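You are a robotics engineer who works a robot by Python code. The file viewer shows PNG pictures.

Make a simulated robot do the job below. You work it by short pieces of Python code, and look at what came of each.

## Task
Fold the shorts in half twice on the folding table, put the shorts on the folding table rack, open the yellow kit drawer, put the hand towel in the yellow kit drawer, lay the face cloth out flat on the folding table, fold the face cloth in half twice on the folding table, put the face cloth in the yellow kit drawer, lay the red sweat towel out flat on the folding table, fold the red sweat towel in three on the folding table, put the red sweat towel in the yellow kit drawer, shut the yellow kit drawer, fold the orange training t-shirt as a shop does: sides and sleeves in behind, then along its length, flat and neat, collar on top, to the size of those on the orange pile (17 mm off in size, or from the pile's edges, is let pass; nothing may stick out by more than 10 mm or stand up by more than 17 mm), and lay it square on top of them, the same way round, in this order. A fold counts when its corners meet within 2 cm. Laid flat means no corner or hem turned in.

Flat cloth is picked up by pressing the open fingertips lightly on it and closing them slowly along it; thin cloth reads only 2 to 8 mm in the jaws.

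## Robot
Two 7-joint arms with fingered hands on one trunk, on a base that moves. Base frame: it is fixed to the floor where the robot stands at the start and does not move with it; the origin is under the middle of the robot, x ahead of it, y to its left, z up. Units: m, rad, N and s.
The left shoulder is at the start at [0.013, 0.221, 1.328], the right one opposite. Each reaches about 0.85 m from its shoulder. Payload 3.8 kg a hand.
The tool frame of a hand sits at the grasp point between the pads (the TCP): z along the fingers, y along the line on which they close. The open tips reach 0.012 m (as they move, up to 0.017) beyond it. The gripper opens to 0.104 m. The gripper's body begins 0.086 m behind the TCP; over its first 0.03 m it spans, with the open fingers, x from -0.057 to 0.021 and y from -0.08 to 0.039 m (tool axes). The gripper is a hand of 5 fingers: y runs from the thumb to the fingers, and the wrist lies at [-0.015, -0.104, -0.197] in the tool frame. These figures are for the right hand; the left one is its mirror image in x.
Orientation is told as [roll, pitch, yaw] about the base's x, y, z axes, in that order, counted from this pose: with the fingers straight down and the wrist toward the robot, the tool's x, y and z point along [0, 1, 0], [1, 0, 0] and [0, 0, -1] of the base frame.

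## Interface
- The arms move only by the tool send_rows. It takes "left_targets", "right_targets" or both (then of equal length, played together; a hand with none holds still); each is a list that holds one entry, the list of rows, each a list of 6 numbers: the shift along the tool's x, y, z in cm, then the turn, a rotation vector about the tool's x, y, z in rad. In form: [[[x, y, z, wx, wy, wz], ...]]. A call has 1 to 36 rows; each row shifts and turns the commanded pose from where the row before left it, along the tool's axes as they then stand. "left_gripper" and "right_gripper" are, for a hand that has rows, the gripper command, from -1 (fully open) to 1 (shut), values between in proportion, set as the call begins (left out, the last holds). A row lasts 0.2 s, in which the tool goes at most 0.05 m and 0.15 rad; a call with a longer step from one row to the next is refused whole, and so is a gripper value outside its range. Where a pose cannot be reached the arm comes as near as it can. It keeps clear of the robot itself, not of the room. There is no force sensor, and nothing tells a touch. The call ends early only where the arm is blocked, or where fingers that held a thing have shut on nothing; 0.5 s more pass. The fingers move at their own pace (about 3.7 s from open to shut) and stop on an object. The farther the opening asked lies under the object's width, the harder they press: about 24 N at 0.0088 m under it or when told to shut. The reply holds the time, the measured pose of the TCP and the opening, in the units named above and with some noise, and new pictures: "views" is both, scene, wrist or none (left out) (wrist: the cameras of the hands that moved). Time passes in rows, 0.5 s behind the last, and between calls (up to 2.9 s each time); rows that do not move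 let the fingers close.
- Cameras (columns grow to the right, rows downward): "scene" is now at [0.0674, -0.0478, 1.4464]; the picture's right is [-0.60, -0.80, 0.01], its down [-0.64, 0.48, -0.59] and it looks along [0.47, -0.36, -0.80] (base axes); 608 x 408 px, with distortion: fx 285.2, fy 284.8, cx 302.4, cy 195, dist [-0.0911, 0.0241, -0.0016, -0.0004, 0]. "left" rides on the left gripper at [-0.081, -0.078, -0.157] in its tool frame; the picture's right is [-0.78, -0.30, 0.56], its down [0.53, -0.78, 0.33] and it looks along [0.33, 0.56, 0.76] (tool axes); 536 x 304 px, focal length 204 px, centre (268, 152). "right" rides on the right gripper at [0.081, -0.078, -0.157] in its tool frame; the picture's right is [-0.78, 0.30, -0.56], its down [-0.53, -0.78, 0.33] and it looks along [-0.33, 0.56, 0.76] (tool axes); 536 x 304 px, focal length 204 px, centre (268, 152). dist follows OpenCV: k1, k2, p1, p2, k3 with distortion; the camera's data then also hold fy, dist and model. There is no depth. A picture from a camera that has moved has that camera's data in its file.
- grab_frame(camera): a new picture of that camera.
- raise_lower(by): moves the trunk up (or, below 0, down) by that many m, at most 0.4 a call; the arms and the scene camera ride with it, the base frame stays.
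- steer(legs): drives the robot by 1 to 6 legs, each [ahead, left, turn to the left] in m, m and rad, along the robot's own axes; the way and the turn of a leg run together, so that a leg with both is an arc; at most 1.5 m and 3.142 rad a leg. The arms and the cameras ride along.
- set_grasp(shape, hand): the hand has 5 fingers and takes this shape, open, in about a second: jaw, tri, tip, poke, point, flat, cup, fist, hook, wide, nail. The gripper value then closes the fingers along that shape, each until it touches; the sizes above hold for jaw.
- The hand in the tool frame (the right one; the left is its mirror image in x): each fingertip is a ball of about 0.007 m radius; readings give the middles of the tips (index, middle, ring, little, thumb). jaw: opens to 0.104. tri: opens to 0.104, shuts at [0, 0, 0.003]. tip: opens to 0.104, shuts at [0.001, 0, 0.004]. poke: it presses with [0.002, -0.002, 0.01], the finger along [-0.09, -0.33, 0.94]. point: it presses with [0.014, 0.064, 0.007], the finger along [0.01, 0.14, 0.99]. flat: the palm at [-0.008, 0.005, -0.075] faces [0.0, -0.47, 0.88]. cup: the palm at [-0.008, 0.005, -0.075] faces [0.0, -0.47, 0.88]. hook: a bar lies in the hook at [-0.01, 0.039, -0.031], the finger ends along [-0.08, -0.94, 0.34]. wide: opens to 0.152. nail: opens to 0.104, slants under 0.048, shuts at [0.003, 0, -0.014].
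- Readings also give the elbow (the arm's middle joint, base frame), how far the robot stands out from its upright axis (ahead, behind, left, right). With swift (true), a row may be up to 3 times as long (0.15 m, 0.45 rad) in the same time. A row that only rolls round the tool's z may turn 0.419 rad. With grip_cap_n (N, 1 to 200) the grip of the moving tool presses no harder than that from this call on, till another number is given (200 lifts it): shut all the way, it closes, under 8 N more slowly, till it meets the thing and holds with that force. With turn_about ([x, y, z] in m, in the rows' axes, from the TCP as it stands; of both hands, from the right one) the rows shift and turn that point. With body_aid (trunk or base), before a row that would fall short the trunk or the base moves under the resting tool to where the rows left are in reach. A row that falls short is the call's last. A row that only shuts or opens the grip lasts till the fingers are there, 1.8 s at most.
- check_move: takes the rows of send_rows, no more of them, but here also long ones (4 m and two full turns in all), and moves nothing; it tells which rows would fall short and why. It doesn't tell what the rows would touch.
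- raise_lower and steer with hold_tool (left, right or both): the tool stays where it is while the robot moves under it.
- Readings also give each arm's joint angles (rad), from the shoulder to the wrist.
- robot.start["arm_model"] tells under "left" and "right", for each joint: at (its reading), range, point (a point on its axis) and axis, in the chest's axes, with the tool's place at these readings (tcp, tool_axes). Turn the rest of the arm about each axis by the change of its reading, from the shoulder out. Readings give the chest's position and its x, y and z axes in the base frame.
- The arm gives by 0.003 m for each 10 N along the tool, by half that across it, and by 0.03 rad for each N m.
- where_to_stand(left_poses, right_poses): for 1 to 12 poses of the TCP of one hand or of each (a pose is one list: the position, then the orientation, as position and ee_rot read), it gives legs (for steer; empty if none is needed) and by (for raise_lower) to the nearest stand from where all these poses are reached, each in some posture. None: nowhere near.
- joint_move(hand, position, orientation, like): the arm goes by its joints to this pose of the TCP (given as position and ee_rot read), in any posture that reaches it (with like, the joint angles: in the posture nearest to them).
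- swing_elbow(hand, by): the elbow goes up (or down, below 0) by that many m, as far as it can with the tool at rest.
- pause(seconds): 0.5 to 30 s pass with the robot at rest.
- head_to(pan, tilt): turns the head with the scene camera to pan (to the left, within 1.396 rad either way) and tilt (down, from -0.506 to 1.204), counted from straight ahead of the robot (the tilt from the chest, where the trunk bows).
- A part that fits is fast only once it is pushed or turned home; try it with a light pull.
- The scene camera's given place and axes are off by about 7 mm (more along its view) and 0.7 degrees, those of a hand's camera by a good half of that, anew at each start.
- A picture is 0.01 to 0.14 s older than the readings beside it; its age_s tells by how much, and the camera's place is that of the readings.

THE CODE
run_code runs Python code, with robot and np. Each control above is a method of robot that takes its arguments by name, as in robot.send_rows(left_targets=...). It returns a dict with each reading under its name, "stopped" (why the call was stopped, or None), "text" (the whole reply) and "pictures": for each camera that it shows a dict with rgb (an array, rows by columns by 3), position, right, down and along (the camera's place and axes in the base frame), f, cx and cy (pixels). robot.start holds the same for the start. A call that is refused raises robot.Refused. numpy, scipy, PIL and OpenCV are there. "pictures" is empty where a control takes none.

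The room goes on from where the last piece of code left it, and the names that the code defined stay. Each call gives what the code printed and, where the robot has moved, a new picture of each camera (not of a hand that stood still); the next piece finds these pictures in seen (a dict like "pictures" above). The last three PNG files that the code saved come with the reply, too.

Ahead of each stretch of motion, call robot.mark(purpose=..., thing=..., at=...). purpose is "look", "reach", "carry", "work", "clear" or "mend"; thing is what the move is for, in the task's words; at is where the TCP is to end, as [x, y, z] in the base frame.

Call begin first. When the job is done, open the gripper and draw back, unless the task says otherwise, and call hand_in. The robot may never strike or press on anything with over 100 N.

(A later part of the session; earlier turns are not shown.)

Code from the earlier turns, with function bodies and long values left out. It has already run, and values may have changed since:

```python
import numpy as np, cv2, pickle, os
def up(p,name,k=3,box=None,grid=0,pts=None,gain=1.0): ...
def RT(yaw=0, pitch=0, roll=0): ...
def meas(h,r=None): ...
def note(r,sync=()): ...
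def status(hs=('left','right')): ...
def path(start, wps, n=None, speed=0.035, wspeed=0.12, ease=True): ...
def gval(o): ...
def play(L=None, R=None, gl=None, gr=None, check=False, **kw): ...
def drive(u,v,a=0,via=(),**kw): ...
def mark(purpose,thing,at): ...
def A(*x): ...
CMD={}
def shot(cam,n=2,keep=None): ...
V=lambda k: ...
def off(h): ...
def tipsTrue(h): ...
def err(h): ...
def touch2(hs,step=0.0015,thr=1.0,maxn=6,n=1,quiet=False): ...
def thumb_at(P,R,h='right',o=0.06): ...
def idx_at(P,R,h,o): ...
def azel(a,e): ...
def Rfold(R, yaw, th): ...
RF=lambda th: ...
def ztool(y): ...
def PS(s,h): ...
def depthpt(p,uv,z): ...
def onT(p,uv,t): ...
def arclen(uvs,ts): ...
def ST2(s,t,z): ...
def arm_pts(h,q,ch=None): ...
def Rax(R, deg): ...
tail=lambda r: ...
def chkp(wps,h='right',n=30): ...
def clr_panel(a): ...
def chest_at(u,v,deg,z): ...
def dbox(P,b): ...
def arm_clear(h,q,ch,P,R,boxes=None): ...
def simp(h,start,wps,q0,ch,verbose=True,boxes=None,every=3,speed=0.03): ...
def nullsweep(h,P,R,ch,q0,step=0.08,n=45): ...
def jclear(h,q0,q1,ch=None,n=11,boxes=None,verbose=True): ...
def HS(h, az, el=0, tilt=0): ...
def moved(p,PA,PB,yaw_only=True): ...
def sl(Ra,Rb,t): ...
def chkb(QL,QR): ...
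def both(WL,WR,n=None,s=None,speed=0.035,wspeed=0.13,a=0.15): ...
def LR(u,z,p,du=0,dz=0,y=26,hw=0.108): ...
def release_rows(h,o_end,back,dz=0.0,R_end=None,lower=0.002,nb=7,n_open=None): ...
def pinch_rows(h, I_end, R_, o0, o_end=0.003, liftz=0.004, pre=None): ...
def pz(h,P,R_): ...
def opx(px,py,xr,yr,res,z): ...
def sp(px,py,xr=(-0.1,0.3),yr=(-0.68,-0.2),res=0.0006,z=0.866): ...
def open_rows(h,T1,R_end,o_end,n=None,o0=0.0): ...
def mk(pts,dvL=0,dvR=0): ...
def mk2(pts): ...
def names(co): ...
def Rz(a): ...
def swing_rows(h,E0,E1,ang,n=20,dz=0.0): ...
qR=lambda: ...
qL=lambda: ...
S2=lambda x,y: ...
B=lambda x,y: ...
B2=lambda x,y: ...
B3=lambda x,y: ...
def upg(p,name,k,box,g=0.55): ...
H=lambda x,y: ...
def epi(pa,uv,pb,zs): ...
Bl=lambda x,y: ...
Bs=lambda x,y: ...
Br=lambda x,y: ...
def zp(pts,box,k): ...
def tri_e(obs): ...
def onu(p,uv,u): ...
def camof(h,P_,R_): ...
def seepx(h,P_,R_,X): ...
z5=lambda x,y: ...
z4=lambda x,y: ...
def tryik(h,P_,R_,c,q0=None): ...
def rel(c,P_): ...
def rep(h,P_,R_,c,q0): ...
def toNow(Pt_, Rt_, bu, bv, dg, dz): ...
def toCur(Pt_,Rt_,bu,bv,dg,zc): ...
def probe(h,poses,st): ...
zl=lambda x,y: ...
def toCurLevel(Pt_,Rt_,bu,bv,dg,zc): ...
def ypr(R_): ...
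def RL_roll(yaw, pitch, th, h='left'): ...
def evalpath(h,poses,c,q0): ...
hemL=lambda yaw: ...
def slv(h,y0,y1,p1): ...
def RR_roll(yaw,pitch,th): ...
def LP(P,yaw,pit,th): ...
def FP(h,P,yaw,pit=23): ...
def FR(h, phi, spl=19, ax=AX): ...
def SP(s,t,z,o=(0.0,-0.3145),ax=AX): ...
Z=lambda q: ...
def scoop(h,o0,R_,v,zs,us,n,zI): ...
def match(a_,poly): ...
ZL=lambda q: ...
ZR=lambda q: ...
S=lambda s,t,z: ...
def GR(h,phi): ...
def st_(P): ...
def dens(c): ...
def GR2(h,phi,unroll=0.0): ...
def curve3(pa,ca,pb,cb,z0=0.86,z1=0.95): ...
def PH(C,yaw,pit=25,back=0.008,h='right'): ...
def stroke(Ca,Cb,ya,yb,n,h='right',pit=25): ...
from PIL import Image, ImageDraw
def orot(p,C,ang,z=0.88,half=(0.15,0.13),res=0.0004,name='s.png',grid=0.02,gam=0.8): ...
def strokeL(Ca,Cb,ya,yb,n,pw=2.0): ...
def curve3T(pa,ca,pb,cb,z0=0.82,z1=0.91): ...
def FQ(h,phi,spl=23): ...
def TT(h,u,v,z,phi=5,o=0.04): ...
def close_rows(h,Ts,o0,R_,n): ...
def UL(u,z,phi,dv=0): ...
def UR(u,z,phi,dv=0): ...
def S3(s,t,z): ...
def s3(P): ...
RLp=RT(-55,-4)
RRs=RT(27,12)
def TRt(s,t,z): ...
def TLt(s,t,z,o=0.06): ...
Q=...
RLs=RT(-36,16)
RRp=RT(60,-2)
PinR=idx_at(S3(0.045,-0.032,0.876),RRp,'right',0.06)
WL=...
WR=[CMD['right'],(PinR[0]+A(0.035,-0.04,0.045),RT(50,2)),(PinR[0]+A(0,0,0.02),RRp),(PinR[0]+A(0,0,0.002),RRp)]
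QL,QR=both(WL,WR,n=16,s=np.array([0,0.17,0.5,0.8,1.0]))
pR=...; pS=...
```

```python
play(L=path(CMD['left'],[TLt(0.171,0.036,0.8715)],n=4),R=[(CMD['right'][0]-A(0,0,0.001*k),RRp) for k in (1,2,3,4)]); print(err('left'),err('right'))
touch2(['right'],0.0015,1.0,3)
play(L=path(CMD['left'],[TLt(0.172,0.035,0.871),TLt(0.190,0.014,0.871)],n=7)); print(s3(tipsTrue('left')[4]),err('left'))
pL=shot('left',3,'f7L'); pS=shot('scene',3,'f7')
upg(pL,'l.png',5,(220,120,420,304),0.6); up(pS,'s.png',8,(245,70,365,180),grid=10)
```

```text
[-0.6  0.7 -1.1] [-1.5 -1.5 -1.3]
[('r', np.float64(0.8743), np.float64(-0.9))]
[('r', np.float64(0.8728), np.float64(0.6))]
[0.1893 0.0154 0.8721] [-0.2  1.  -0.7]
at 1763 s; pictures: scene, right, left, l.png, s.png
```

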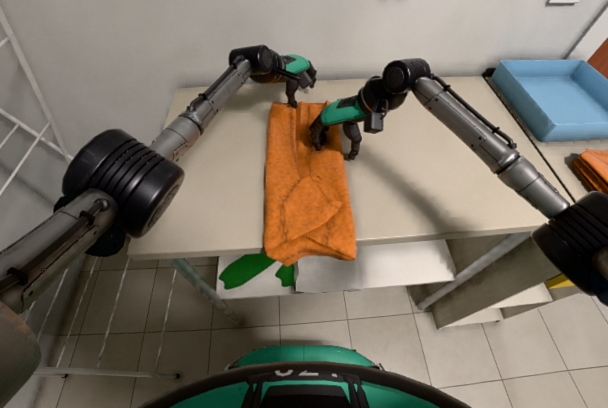

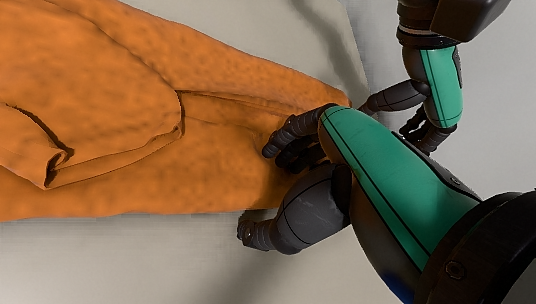

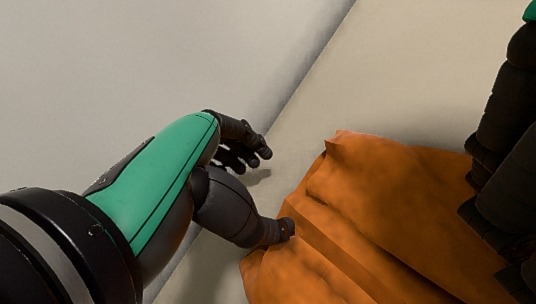

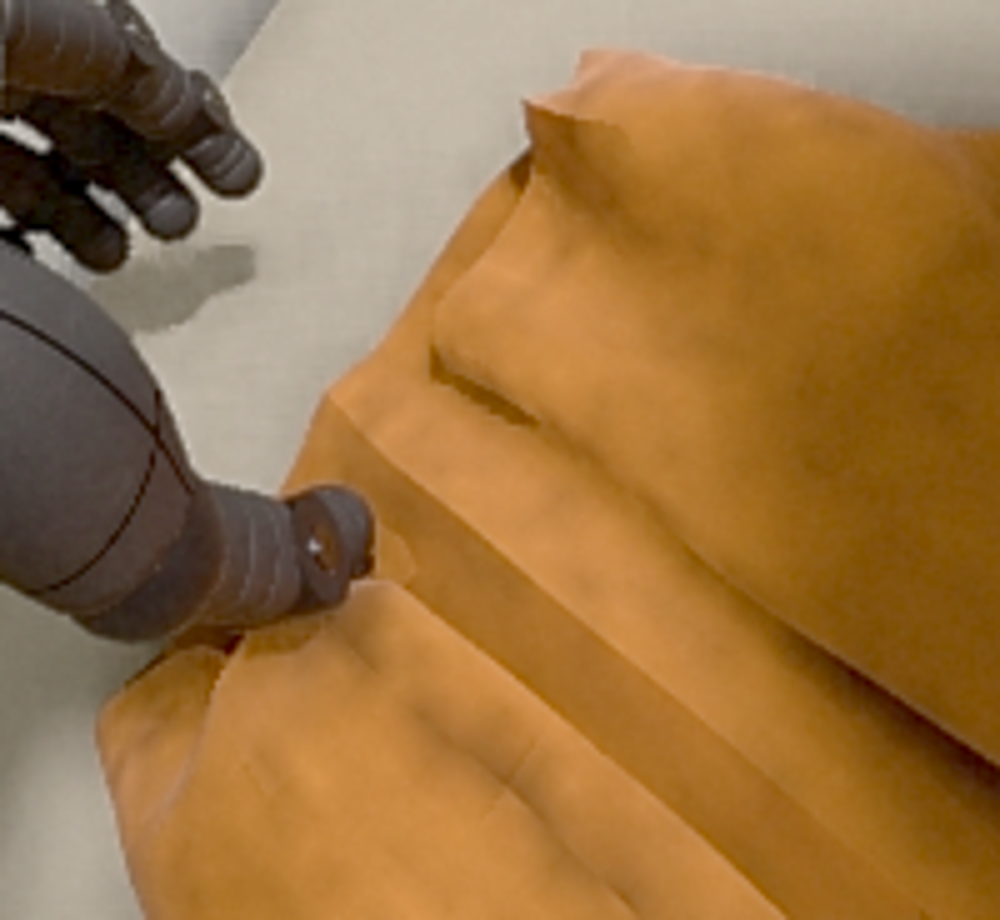

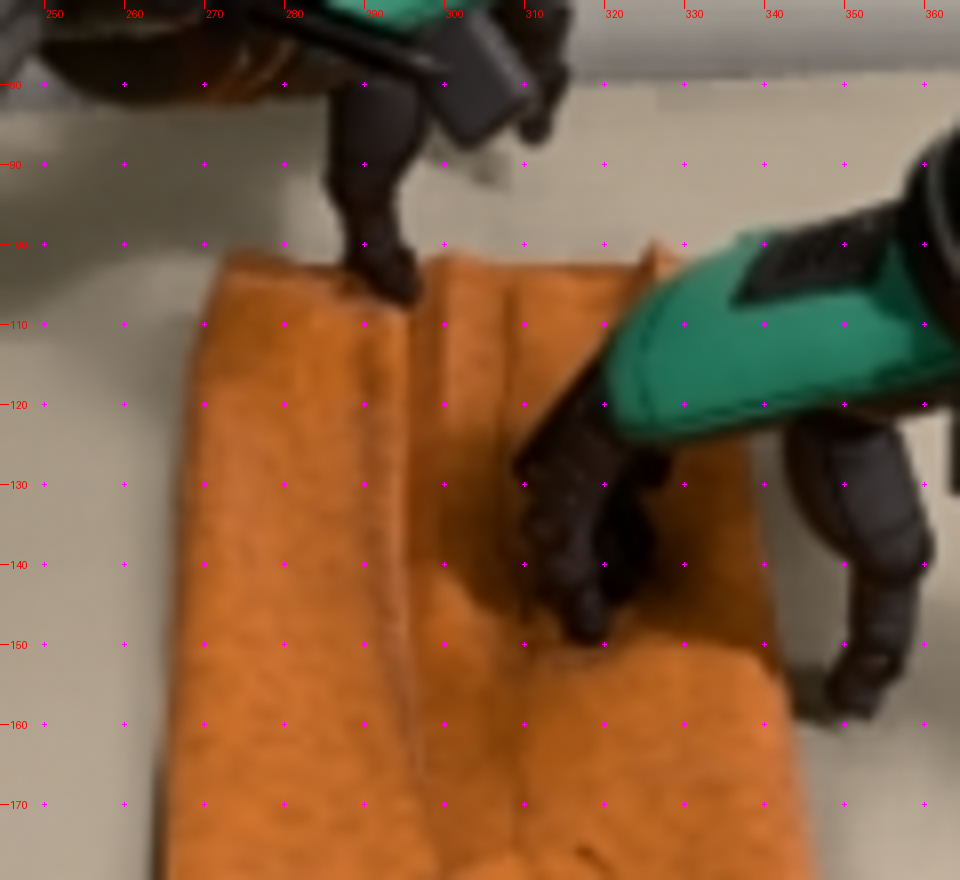

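```python
play(L=path(CMD['left'],[TLt(0.191,0.016,0.89),TLt(0.15,0.075,0.925)],n=8))
pL=shot('left',3,'f8L'); pS=shot('scene',3,'f8')
upg(pL,'l.png',5,(240,100,440,304),0.6); orot(pS,(0.18,-0.3385),-1,z=0.868,half=(0.24,0.14),res=0.0005,name='s.png')
```

```text
at 1765 s; pictures: scene, left, l.png, s.png
```

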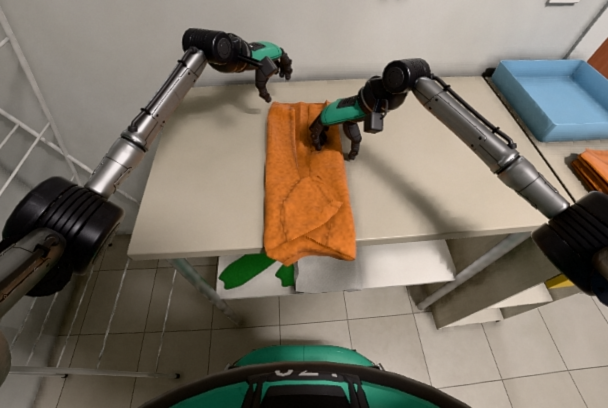

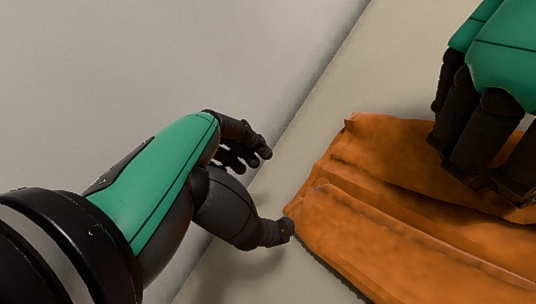

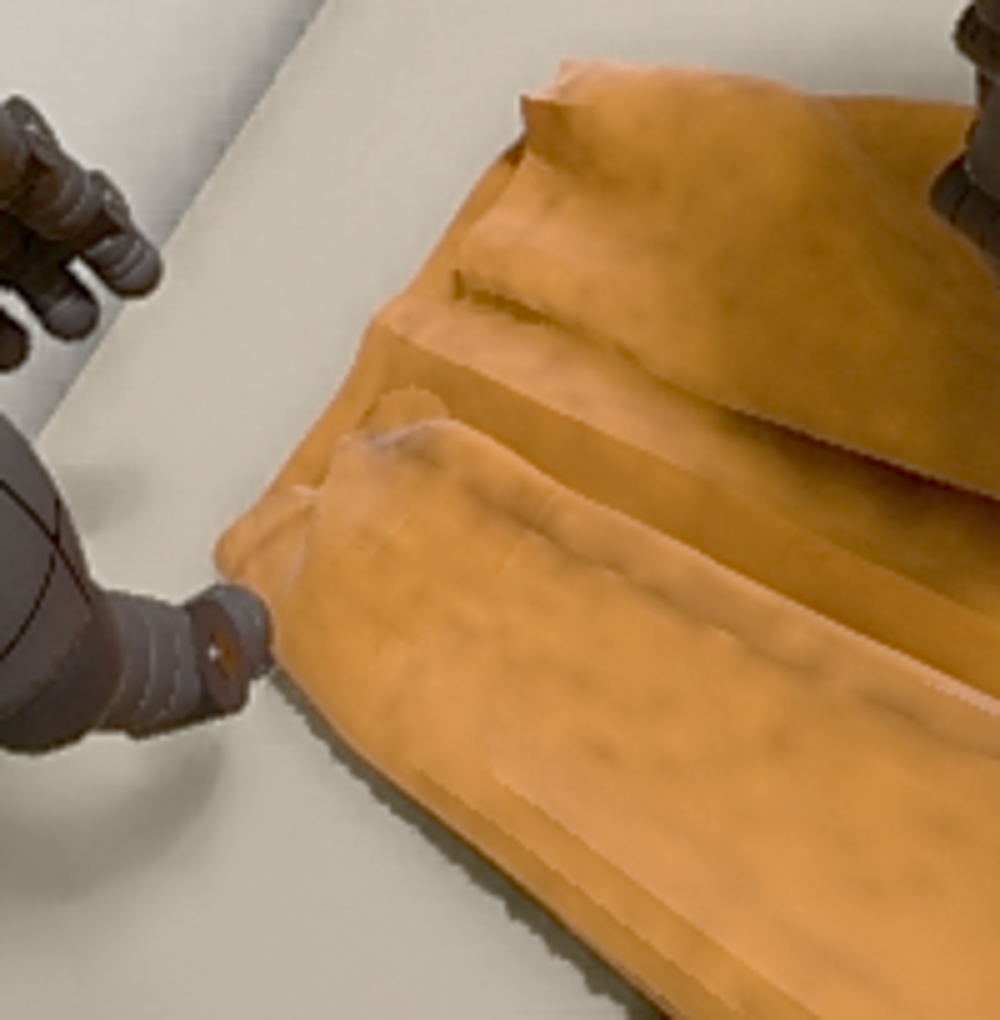

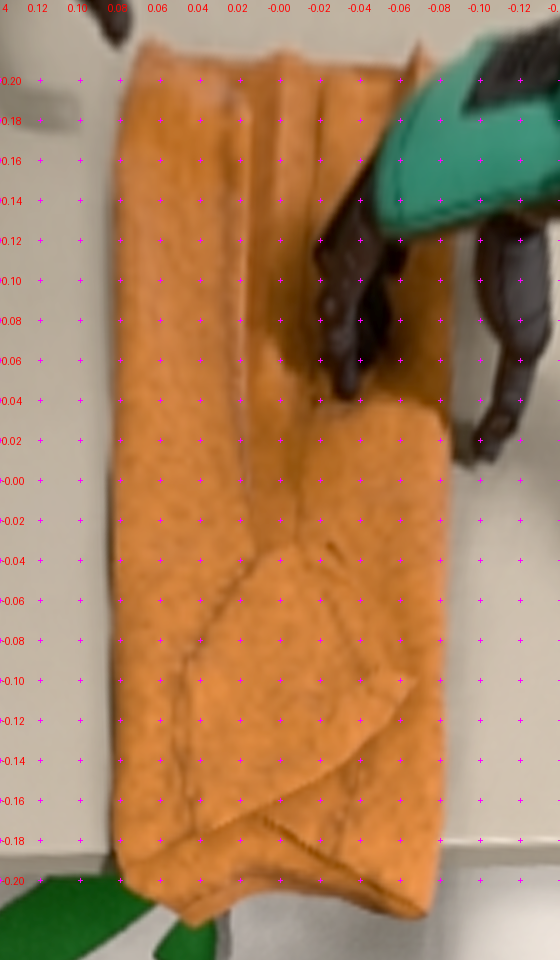

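```python
WR=[(CMD['right'][0]+A(0,-0.003,0.025),RRp),(A(0.25,-0.47,0.935),RT(42,10))]
WL=[(CMD['left'][0]+A(-0.02,0.01,0.002),RLs),(A(0.27,-0.225,0.94),RT(-38,12))]
QL,QR=both(WL,WR,n=8); play(L=QL,R=QR)
pS=shot('scene',3,'f9'); pL=shot('left',2,'f9L'); pR=shot('right',2,'f9R')
note(robot.set_grasp(shape='flat',hand='right')); note(robot.set_grasp(shape='flat',hand='left')); status()
orot(pS,(0.18,-0.3385),-1,z=0.868,half=(0.24,0.14),res=0.0005,name='s.png'); upg(pL,'l.png',3,(230,60,536,304),0.6); upg(pR,'r.png',3,(0,60,306,304),0.6)
```

```text
t 1769.2 base [-0.3327 -0.2967 -0.0745] chest [-0.3381 -0.2976  1.2112] trunk [-0.283, 0.173] out [0.7, 0.36, 0.44, 0.46]
  left [ 0.2705 -0.2243  0.9389] err [ 0.4819  0.7009 -1.1   ] mm [ 0.    -0.001 -0.004] open 0.096 q [0.716, 0.543, -0.552, 1.663, 0.82, -1.073, -0.042] elb [-0.099   0.0449  1.015 ]
  right [ 0.2476 -0.4717  0.933 ] err [-2.428  -1.6991 -2.    ] mm [-0.004  0.005 -0.002] open 0.0 q [0.843, 0.654, -0.693, 1.555, 1.159, -1.03, -0.304] elb [-0.1422 -0.6966  1.0481]
at 1769 s; pictures: scene, right, left, s.png, l.png, r.png
```

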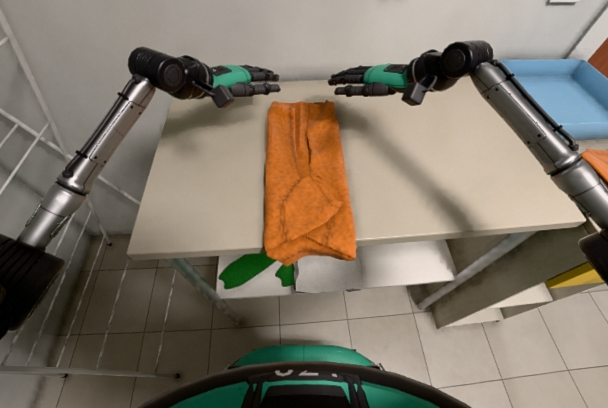

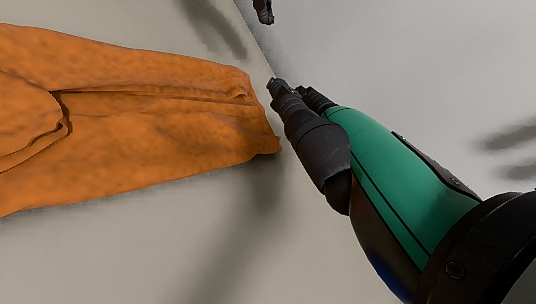

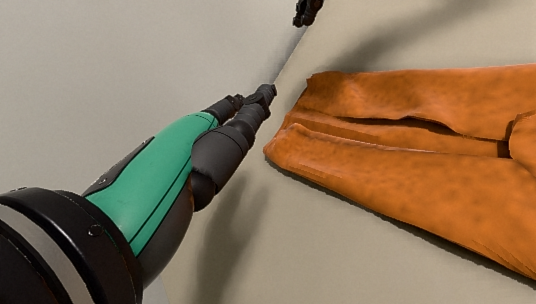

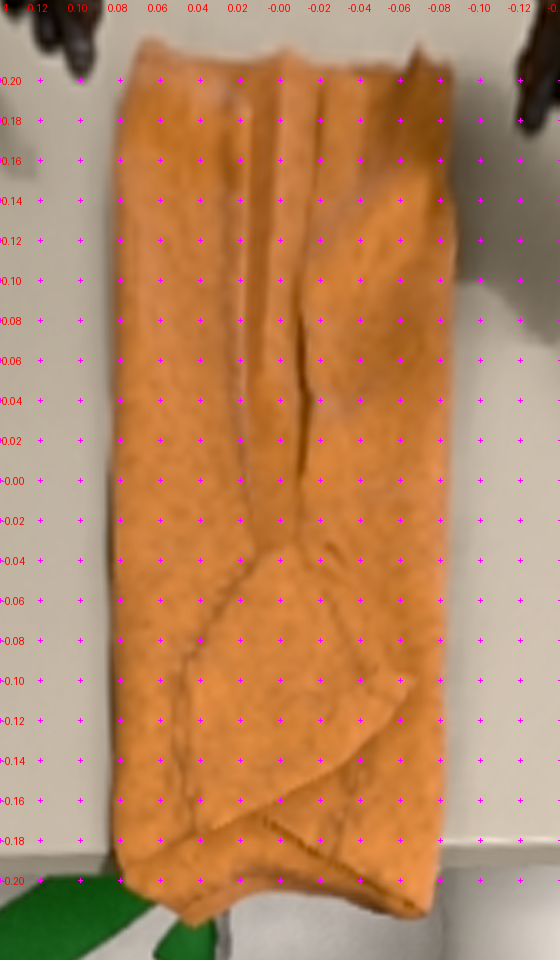

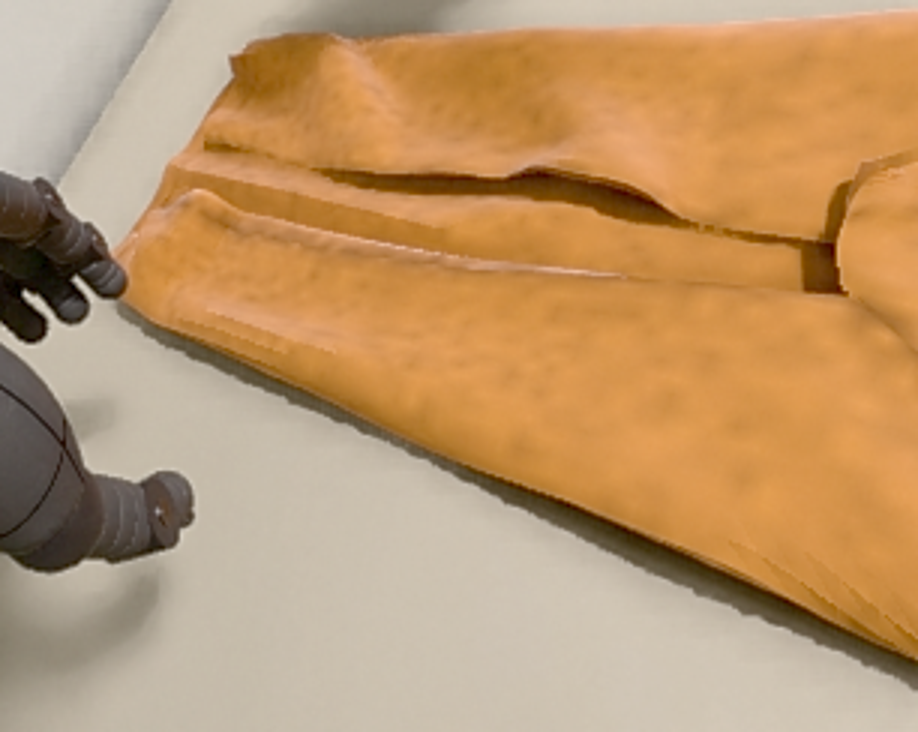

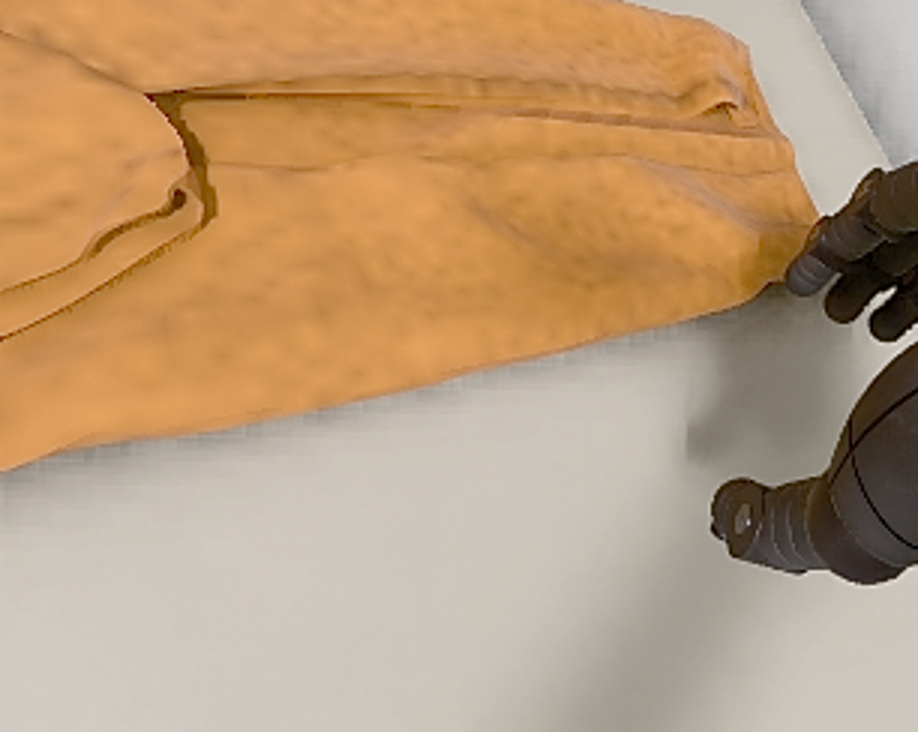

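```python
def FL(s,t,z,pit=24): return FP('left',S3(s,t,z),-33,pit)
def FRr(s,t,z,pit=24): return FP('right',S3(s,t,z),31,pit)
WL=[FL(0.148,0.074,0.915),FL(0.150,0.068,0.893),FL(0.152,0.062,0.879),FL(0.152,0.062,0.873)]
WR=[FRr(0.148,-0.087,0.917),FRr(0.150,-0.080,0.897),FRr(0.152,-0.066,0.882),FRr(0.152,-0.065,0.875)]
QL,QR=both(WL,WR,n=15,s=np.array([0,0.5,0.68,0.88,1.0]))
if chkb(QL,QR):
    mark('work','orange training t-shirt',S3(0.15,0,0.873))
    play(L=QL,R=QR); print(err('left'),err('right')); touch2(['left','right'],0.002,0.8,2)
    pS=shot('scene',2,'f10'); up(pS,'l.png',6,(235,70,375,200),grid=10)
    zl,zr=CMD['left'][0][2]-QL[-1][0][2],CMD['right'][0][2]-QR[-1][0][2]
    WL=[FL(0.150,0.064,0.893),FL(0.075,0.070,0.897),FL(0.066,0.066,0.881),FL(0.066,0.065,0.873+zl)]
    WR=[FRr(0.150,-0.067,0.895),FRr(0.075,-0.079,0.899),FRr(0.068,-0.070,0.883),FRr(0.068,-0.068,0.875+zr)]
    QL,QR=both(WL,WR,n=15,s=np.array([0,0.22,0.62,0.84,1.0])); play(L=QL,R=QR); print(err('left'),err('right'))
    WL=[FL(0.066,0.068,0.897),FP('left',S3(0.07,0.15,0.965),-30,14)]; WR=[FRr(0.068,-0.071,0.899),FP('right',S3(0.07,-0.15,0.967),28,14)]
    QL,QR=both(WL,WR,n=9); play(L=QL,R=QR); status()
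    pS=shot('scene',3,'f11'); pL=shot('left',2,'f11L'); pR=shot('right',2,'f11R')
    orot(pS,(0.18,-0.3385),-1,z=0.866,half=(0.24,0.14),res=0.0005,name='s.png'); upg(pR,'r.png',3,(0,0,330,280),0.6)
```

```text
left max step 1.77 0.036
right max step 1.88 0.049
['every row is in reach']
[0.6 0.4 1.8] [-3.6 -1.8 -1.4]
[('l', np.float64(0.8062), np.float64(1.5)), ('r', np.float64(0.8038), np.float64(-0.7))]
[('l', np.float64(0.8042), np.float64(4.0)), ('r', np.float64(0.8018), np.float64(0.8))]
[0.5 1.  2.5] [-2.7 -1.5  1.3]
t 1781.3 base [-0.3327 -0.2967 -0.0745] chest [-0.3381 -0.2975  1.2111] trunk [-0.283, 0.173] out [0.65, 0.36, 0.47, 0.49]
  left [ 0.2096 -0.1762  0.9065] err [ 1.1843  1.8395 -0.4608] mm [-0.001  0.002 -0.004] open 0.0 q [0.353, 0.654, -0.37, 1.963, 0.66, -1.021, 0.112] elb [-0.1799  0.082   0.986 ]
  right [ 0.1972 -0.5012  0.9033] err [-2.662  -0.8846 -1.4209] mm [-0.003  0.005 -0.001] open 0.096 q [0.469, 0.763, -0.49, 1.871, 0.855, -0.916, 0.016] elb [-0.2216 -0.7196  1.014 ]
at 1781 s; pictures: scene, right, left, l.png, s.png, r.png
```

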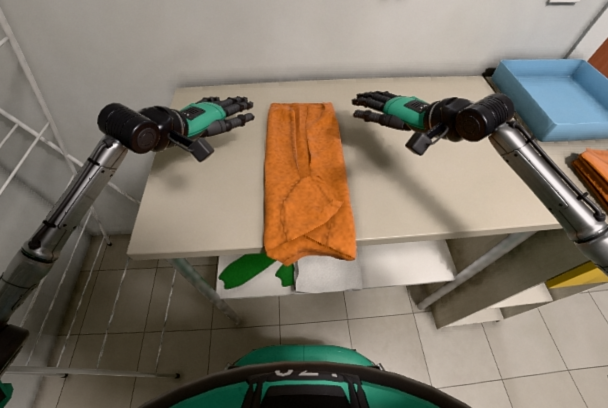

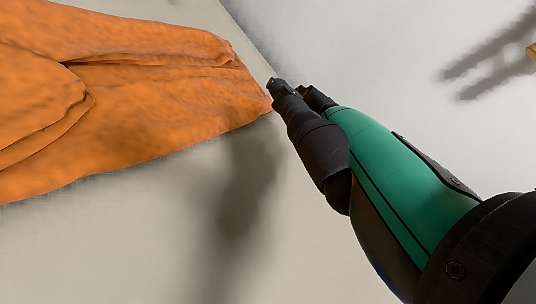

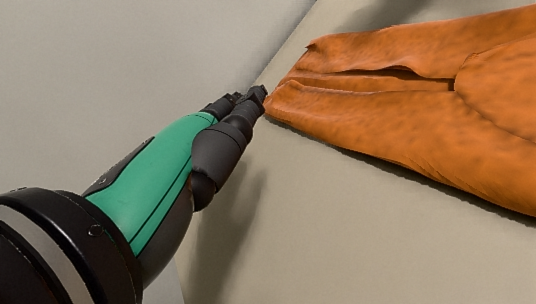

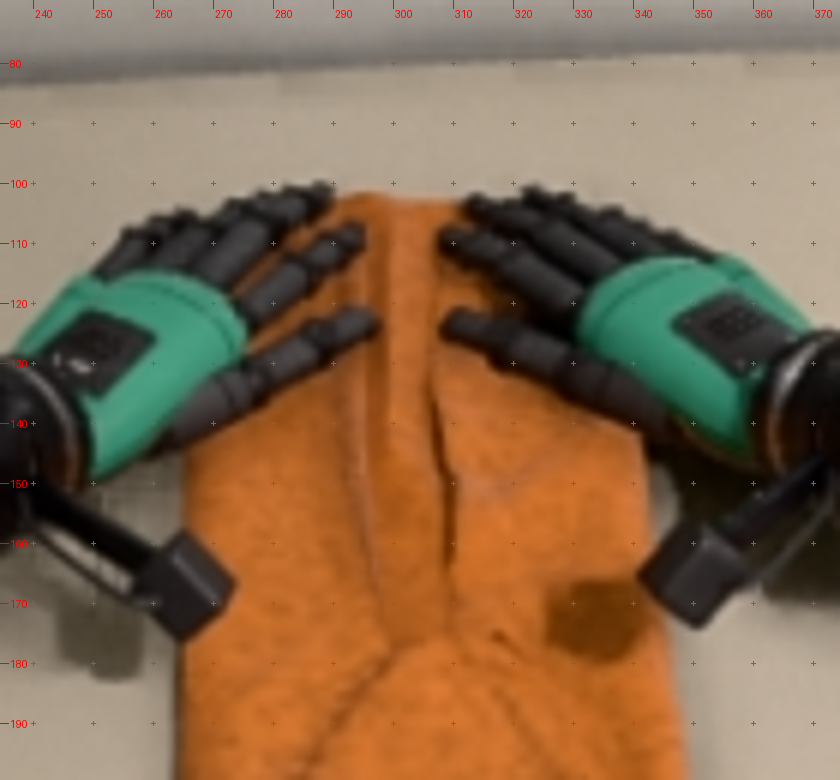

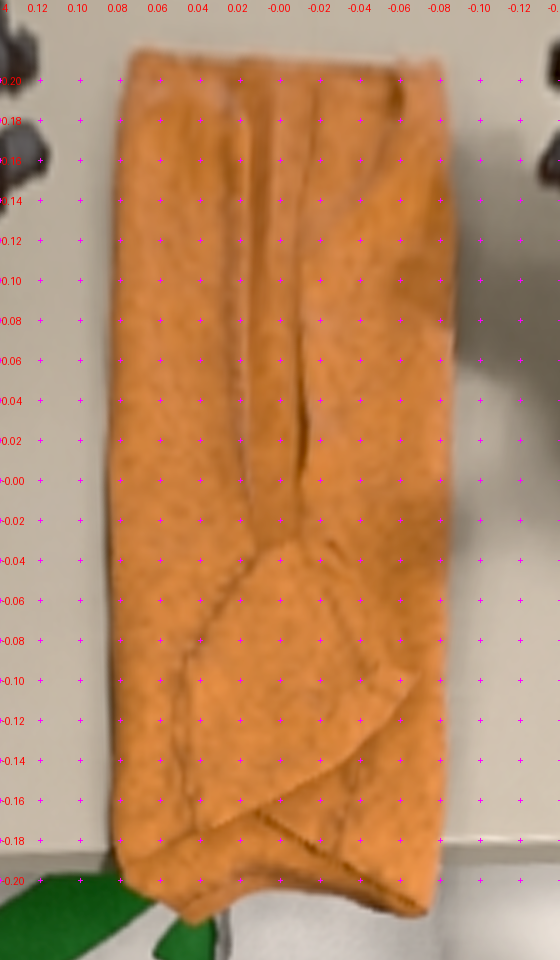

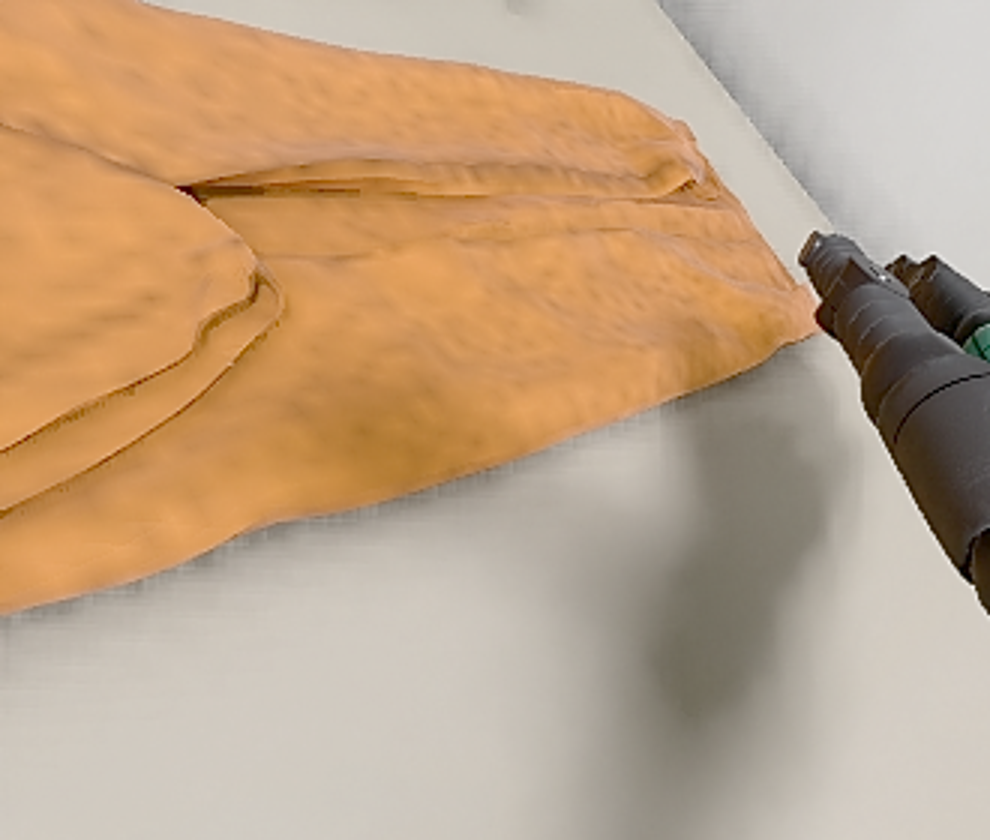

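```python
for rl in (-10,10):
    R_=RT(18,-3,rl); print(rl,R_@A(0.081,-0.078,-0.157))
for o in (0.104,0.06,0.045,0.03,0.015,0.0):
    R_=RT(0,0); P0=A(0,0,0); print(o,-(thumb_at(P0,R_,'right',o)[0]+off('right')),-(idx_at(P0,R_,'right',o)[0]+off('right')))
pS=V('f11')
for nm,l in [('Lc',[(V('f11R'),(228,40)),(pS,(270,102))]),]:
    pass
orot(pS,(0.35,-0.3415),-1,z=0.864,half=(0.07,0.11),res=0.00025,name='s.png',grid=0.01)
```

```text
-10 [-0.1002  0.08    0.1444]
10 [-0.0819  0.0286  0.1725]
0.104 [-0.06   -0.     -0.0025] [ 0.058  0.006 -0.004]
0.06 [-0.038  -0.     -0.0025] [ 0.036  0.006 -0.004]
0.045 [-0.0305 -0.     -0.0025] [ 0.0285  0.006  -0.004 ]
0.03 [-0.023  -0.     -0.0025] [ 0.021  0.006 -0.004]
0.015 [-0.0155 -0.     -0.0025] [ 0.0135  0.006  -0.004 ]
0.0 [-0.008  -0.     -0.0025] [ 0.006  0.006 -0.004]
at 1781 s; pictures: s.png
```

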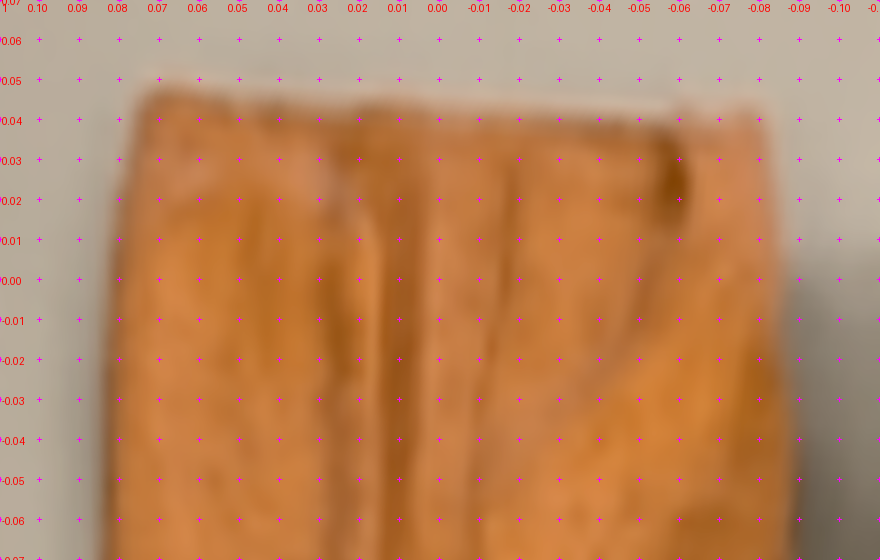

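```python
for pit in (-3,0,2):
  for yw in (18,):
    RLh=RT(-yw-1,pit,-10); RRh=RT(yw-1,pit,10)
    a=thumb_at(A(0.355,-0.286,0.873),RLh,'left',0.05); b=thumb_at(A(0.348,-0.399,0.873),RRh,'right',0.05)
    QL,QR=both([(a[0]+A(-0.02,0.02,0.05),RLh),a],[(b[0]+A(-0.02,-0.02,0.05),RRh),b],n=10); print(pit,yw); chkb(QL,QR)
    print(a[0]+a[1]@A(-0.081,-0.078,-0.157),b[0]+b[1]@A(0.081,-0.078,-0.157))
    print([np.round(b[0]+off('right')+RRh@A(*l),4) for l in ((0.006,0.032,0.004),(-0.011,0.032,0.004),(-0.027,0.033,0.0))])
```

```text
-3 18
left max step 3.47 0.059
right max step 3.38 0.059
['left hand would fall short: row 10 (row 10: the arm is stretched; short by 0.008 m and 0.0 rad; the last pose is in reach with the trunk moved by -0.15 m; with body_aid the robot looks for a place from which the rows are in reach)', 'right hand would fall short: row 9, 10 (row 9: the arm is stretched; short by 0.011 m and 0.0 rad; the last pose is in reach with the trunk moved by -0.15 m; with body_aid the robot looks for a place from which the rows are in reach)']
[ 0.3042 -0.3241  1.0478] [ 0.2966 -0.3596  1.0438]
[array([ 0.4082, -0.3741,  0.8692]), array([ 0.413 , -0.3902,  0.8662]), array([ 0.4188, -0.4056,  0.8673])]
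0 18
left max step 3.48 0.053
right max step 3.38 0.053
['right hand would fall short: row 10 (row 10: the arm is stretched; short by 0.005 m and 0.0 rad; the last pose is in reach with the trunk moved by -0.1 m; with body_aid the robot looks for a place from which the rows are in reach)']
[ 0.2957 -0.3212  1.0457] [ 0.288  -0.3623  1.0417]
[array([ 0.4084, -0.3741,  0.8726]), array([ 0.4133, -0.3901,  0.8696]), array([ 0.419 , -0.4055,  0.8708])]
2 18
left max step 3.48 0.049
right max step 3.39 0.049
['every row is in reach']
[ 0.29   -0.3192  1.044 ] [ 0.2823 -0.364   1.04  ]
[array([ 0.4083, -0.3741,  0.8748]), array([ 0.4133, -0.3901,  0.8719]), array([ 0.4191, -0.4055,  0.8731])]
at 1781 s; pictures: scene
```

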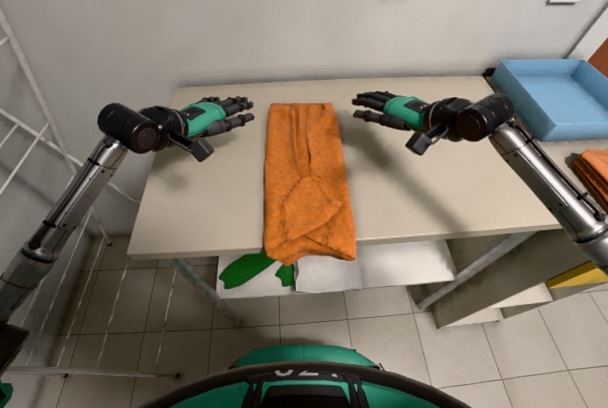

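```python
mark('reach','orange training t-shirt',A(0.38,-0.34,0.872))
note(robot.set_grasp(shape='jaw',hand='right')); note(robot.set_grasp(shape='jaw',hand='left'))
drive(-0.305,-0.338,-1); status()
for h in ('left','right'): CMD[h]=meas(h)
RLh=RT(-24-1,-3,-12); RRh=RT(24-1,-3,12)
aL=thumb_at(A(0.354,-0.280,0.873),RLh,'left',0.05); aR=thumb_at(A(0.347,-0.405,0.873),RRh,'right',0.05)
print(aL[0]+aL[1]@A(-0.081,-0.078,-0.157),aR[0]+aR[1]@A(0.081,-0.078,-0.157))
print([np.round(aR[0]+off('right')+RRh@A(*l),4) for l in ((0.006,0.032,0.004),(-0.011,0.032,0.004),(-0.027,0.033,0.0))])
WL=[(aL[0]+A(-0.04,0.025,0.06),RT(-27,4,-8)),(aL[0]+A(0,0,0.03),RLh),(aL[0]+A(0,0,0.010),RLh)]
WR=[(aR[0]+A(-0.04,-0.025,0.06),RT(25,4,8)),(aR[0]+A(0,0,0.03),RRh),(aR[0]+A(0,0,0.012),RRh)]
QL,QR=both(WL,WR,n=14); chkb(QL+[(aL[0]-A(0,0,0.003),RLh)],QR+[(aR[0]-A(0,0,0.003),RRh)])
```

```text
t 1784.8 base [-0.3025 -0.3389 -0.0145] chest [-0.3105 -0.339   1.2111] trunk [-0.283, 0.174] out [0.62, 0.35, 0.47, 0.49]
  left [ 0.2288 -0.187   0.9057] err [0. 0. 0.] mm [0. 0. 0.] open 0.0948 q [0.351, 0.653, -0.372, 1.963, 0.658, -1.021, 0.113] elb [-0.1745  0.0483  0.986 ]
  right [ 0.2364 -0.5114  0.9036] err [0. 0. 0.] mm [0. 0. 0.] open 0.1012 q [0.469, 0.763, -0.49, 1.871, 0.855, -0.916, 0.016] elb [-0.1688 -0.7552  1.014 ]
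[ 0.3022 -0.3072  1.0495] [ 0.2942 -0.3766  1.0455]
[array([ 0.4043, -0.374 ,  0.8694]), array([ 0.4107, -0.3893,  0.8658]), array([ 0.418 , -0.4041,  0.8664])]
left max step 2.17 0.048
right max step 2.18 0.048
['every row is in reach']
at 1785 s; pictures: scene, right, left
```

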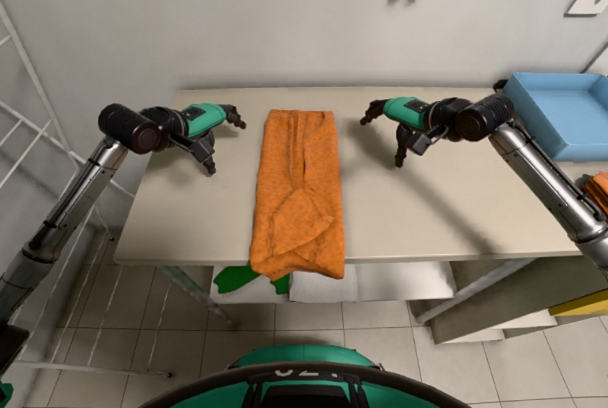

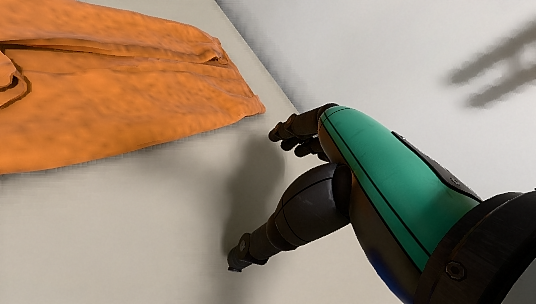

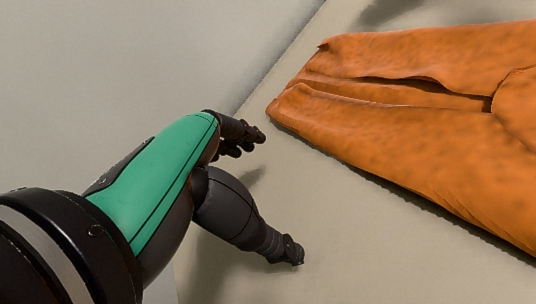

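```python
pS=shot('scene',3,'g0'); I1=orot(V('f11'),(0.18,-0.3385),-1,z=0.866,half=(0.24,0.11),res=0.0005,name=None); I2=orot(pS,(0.18,-0.3385),-1,z=0.866,half=(0.24,0.11),res=0.0005,name=None)
W_=Image.new('RGB',(I1.width*2,I1.height)); W_.paste(I1,(0,0)); W_.paste(I2,(I1.width,0)); W_.save('s.png')
play(L=QL,R=QR,gl=gval(0.05),gr=gval(0.05)); status(); print(tipsTrue('left'),tipsTrue('right'))
pR=shot('right',3,'g1R'); pL=shot('left',3,'g1L')
upg(pR,'r.png',4,(70,80,330,304),0.55); upg(pL,'l.png',4,(206,80,466,304),0.55)
```

```text
t 1792.3 base [-0.3027 -0.3387 -0.0145] chest [-0.3101 -0.3395  1.2111] trunk [-0.283, 0.174] out [0.76, 0.35, 0.33, 0.35]
  left [ 0.3846 -0.2948  0.8852] err [ 0.1694 -0.6921 -0.0513] mm [-0.002  0.    -0.001] open 0.0502 q [1.162, 0.042, -0.543, 0.609, 0.789, -1.054, -0.155] elb [ 0.0025 -0.1261  1.0931]
  right [ 0.3767 -0.3934  0.8834] err [ 0.8511 -0.8254  0.1626] mm [-0.     0.002  0.   ] open 0.0502 q [1.152, 0.066, -0.649, 0.668, 0.843, -1.042, -0.077] elb [-0.0053 -0.567   1.089 ]
[[ 0.41   -0.3136  0.879 ]
 [ 0.4174 -0.2981  0.8753]
 [ 0.4252 -0.2833  0.8765]
 [ 0.4334 -0.2686  0.8848]
 [ 0.3545 -0.2791  0.8824]] [[ 0.4059 -0.3773  0.8826]
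 [ 0.4122 -0.3924  0.8793]
 [ 0.4197 -0.4073  0.8801]
 [ 0.4291 -0.4221  0.8882]
 [ 0.3488 -0.4075  0.8862]]
at 1792 s; pictures: scene, right, left, s.png, r.png, l.png
```

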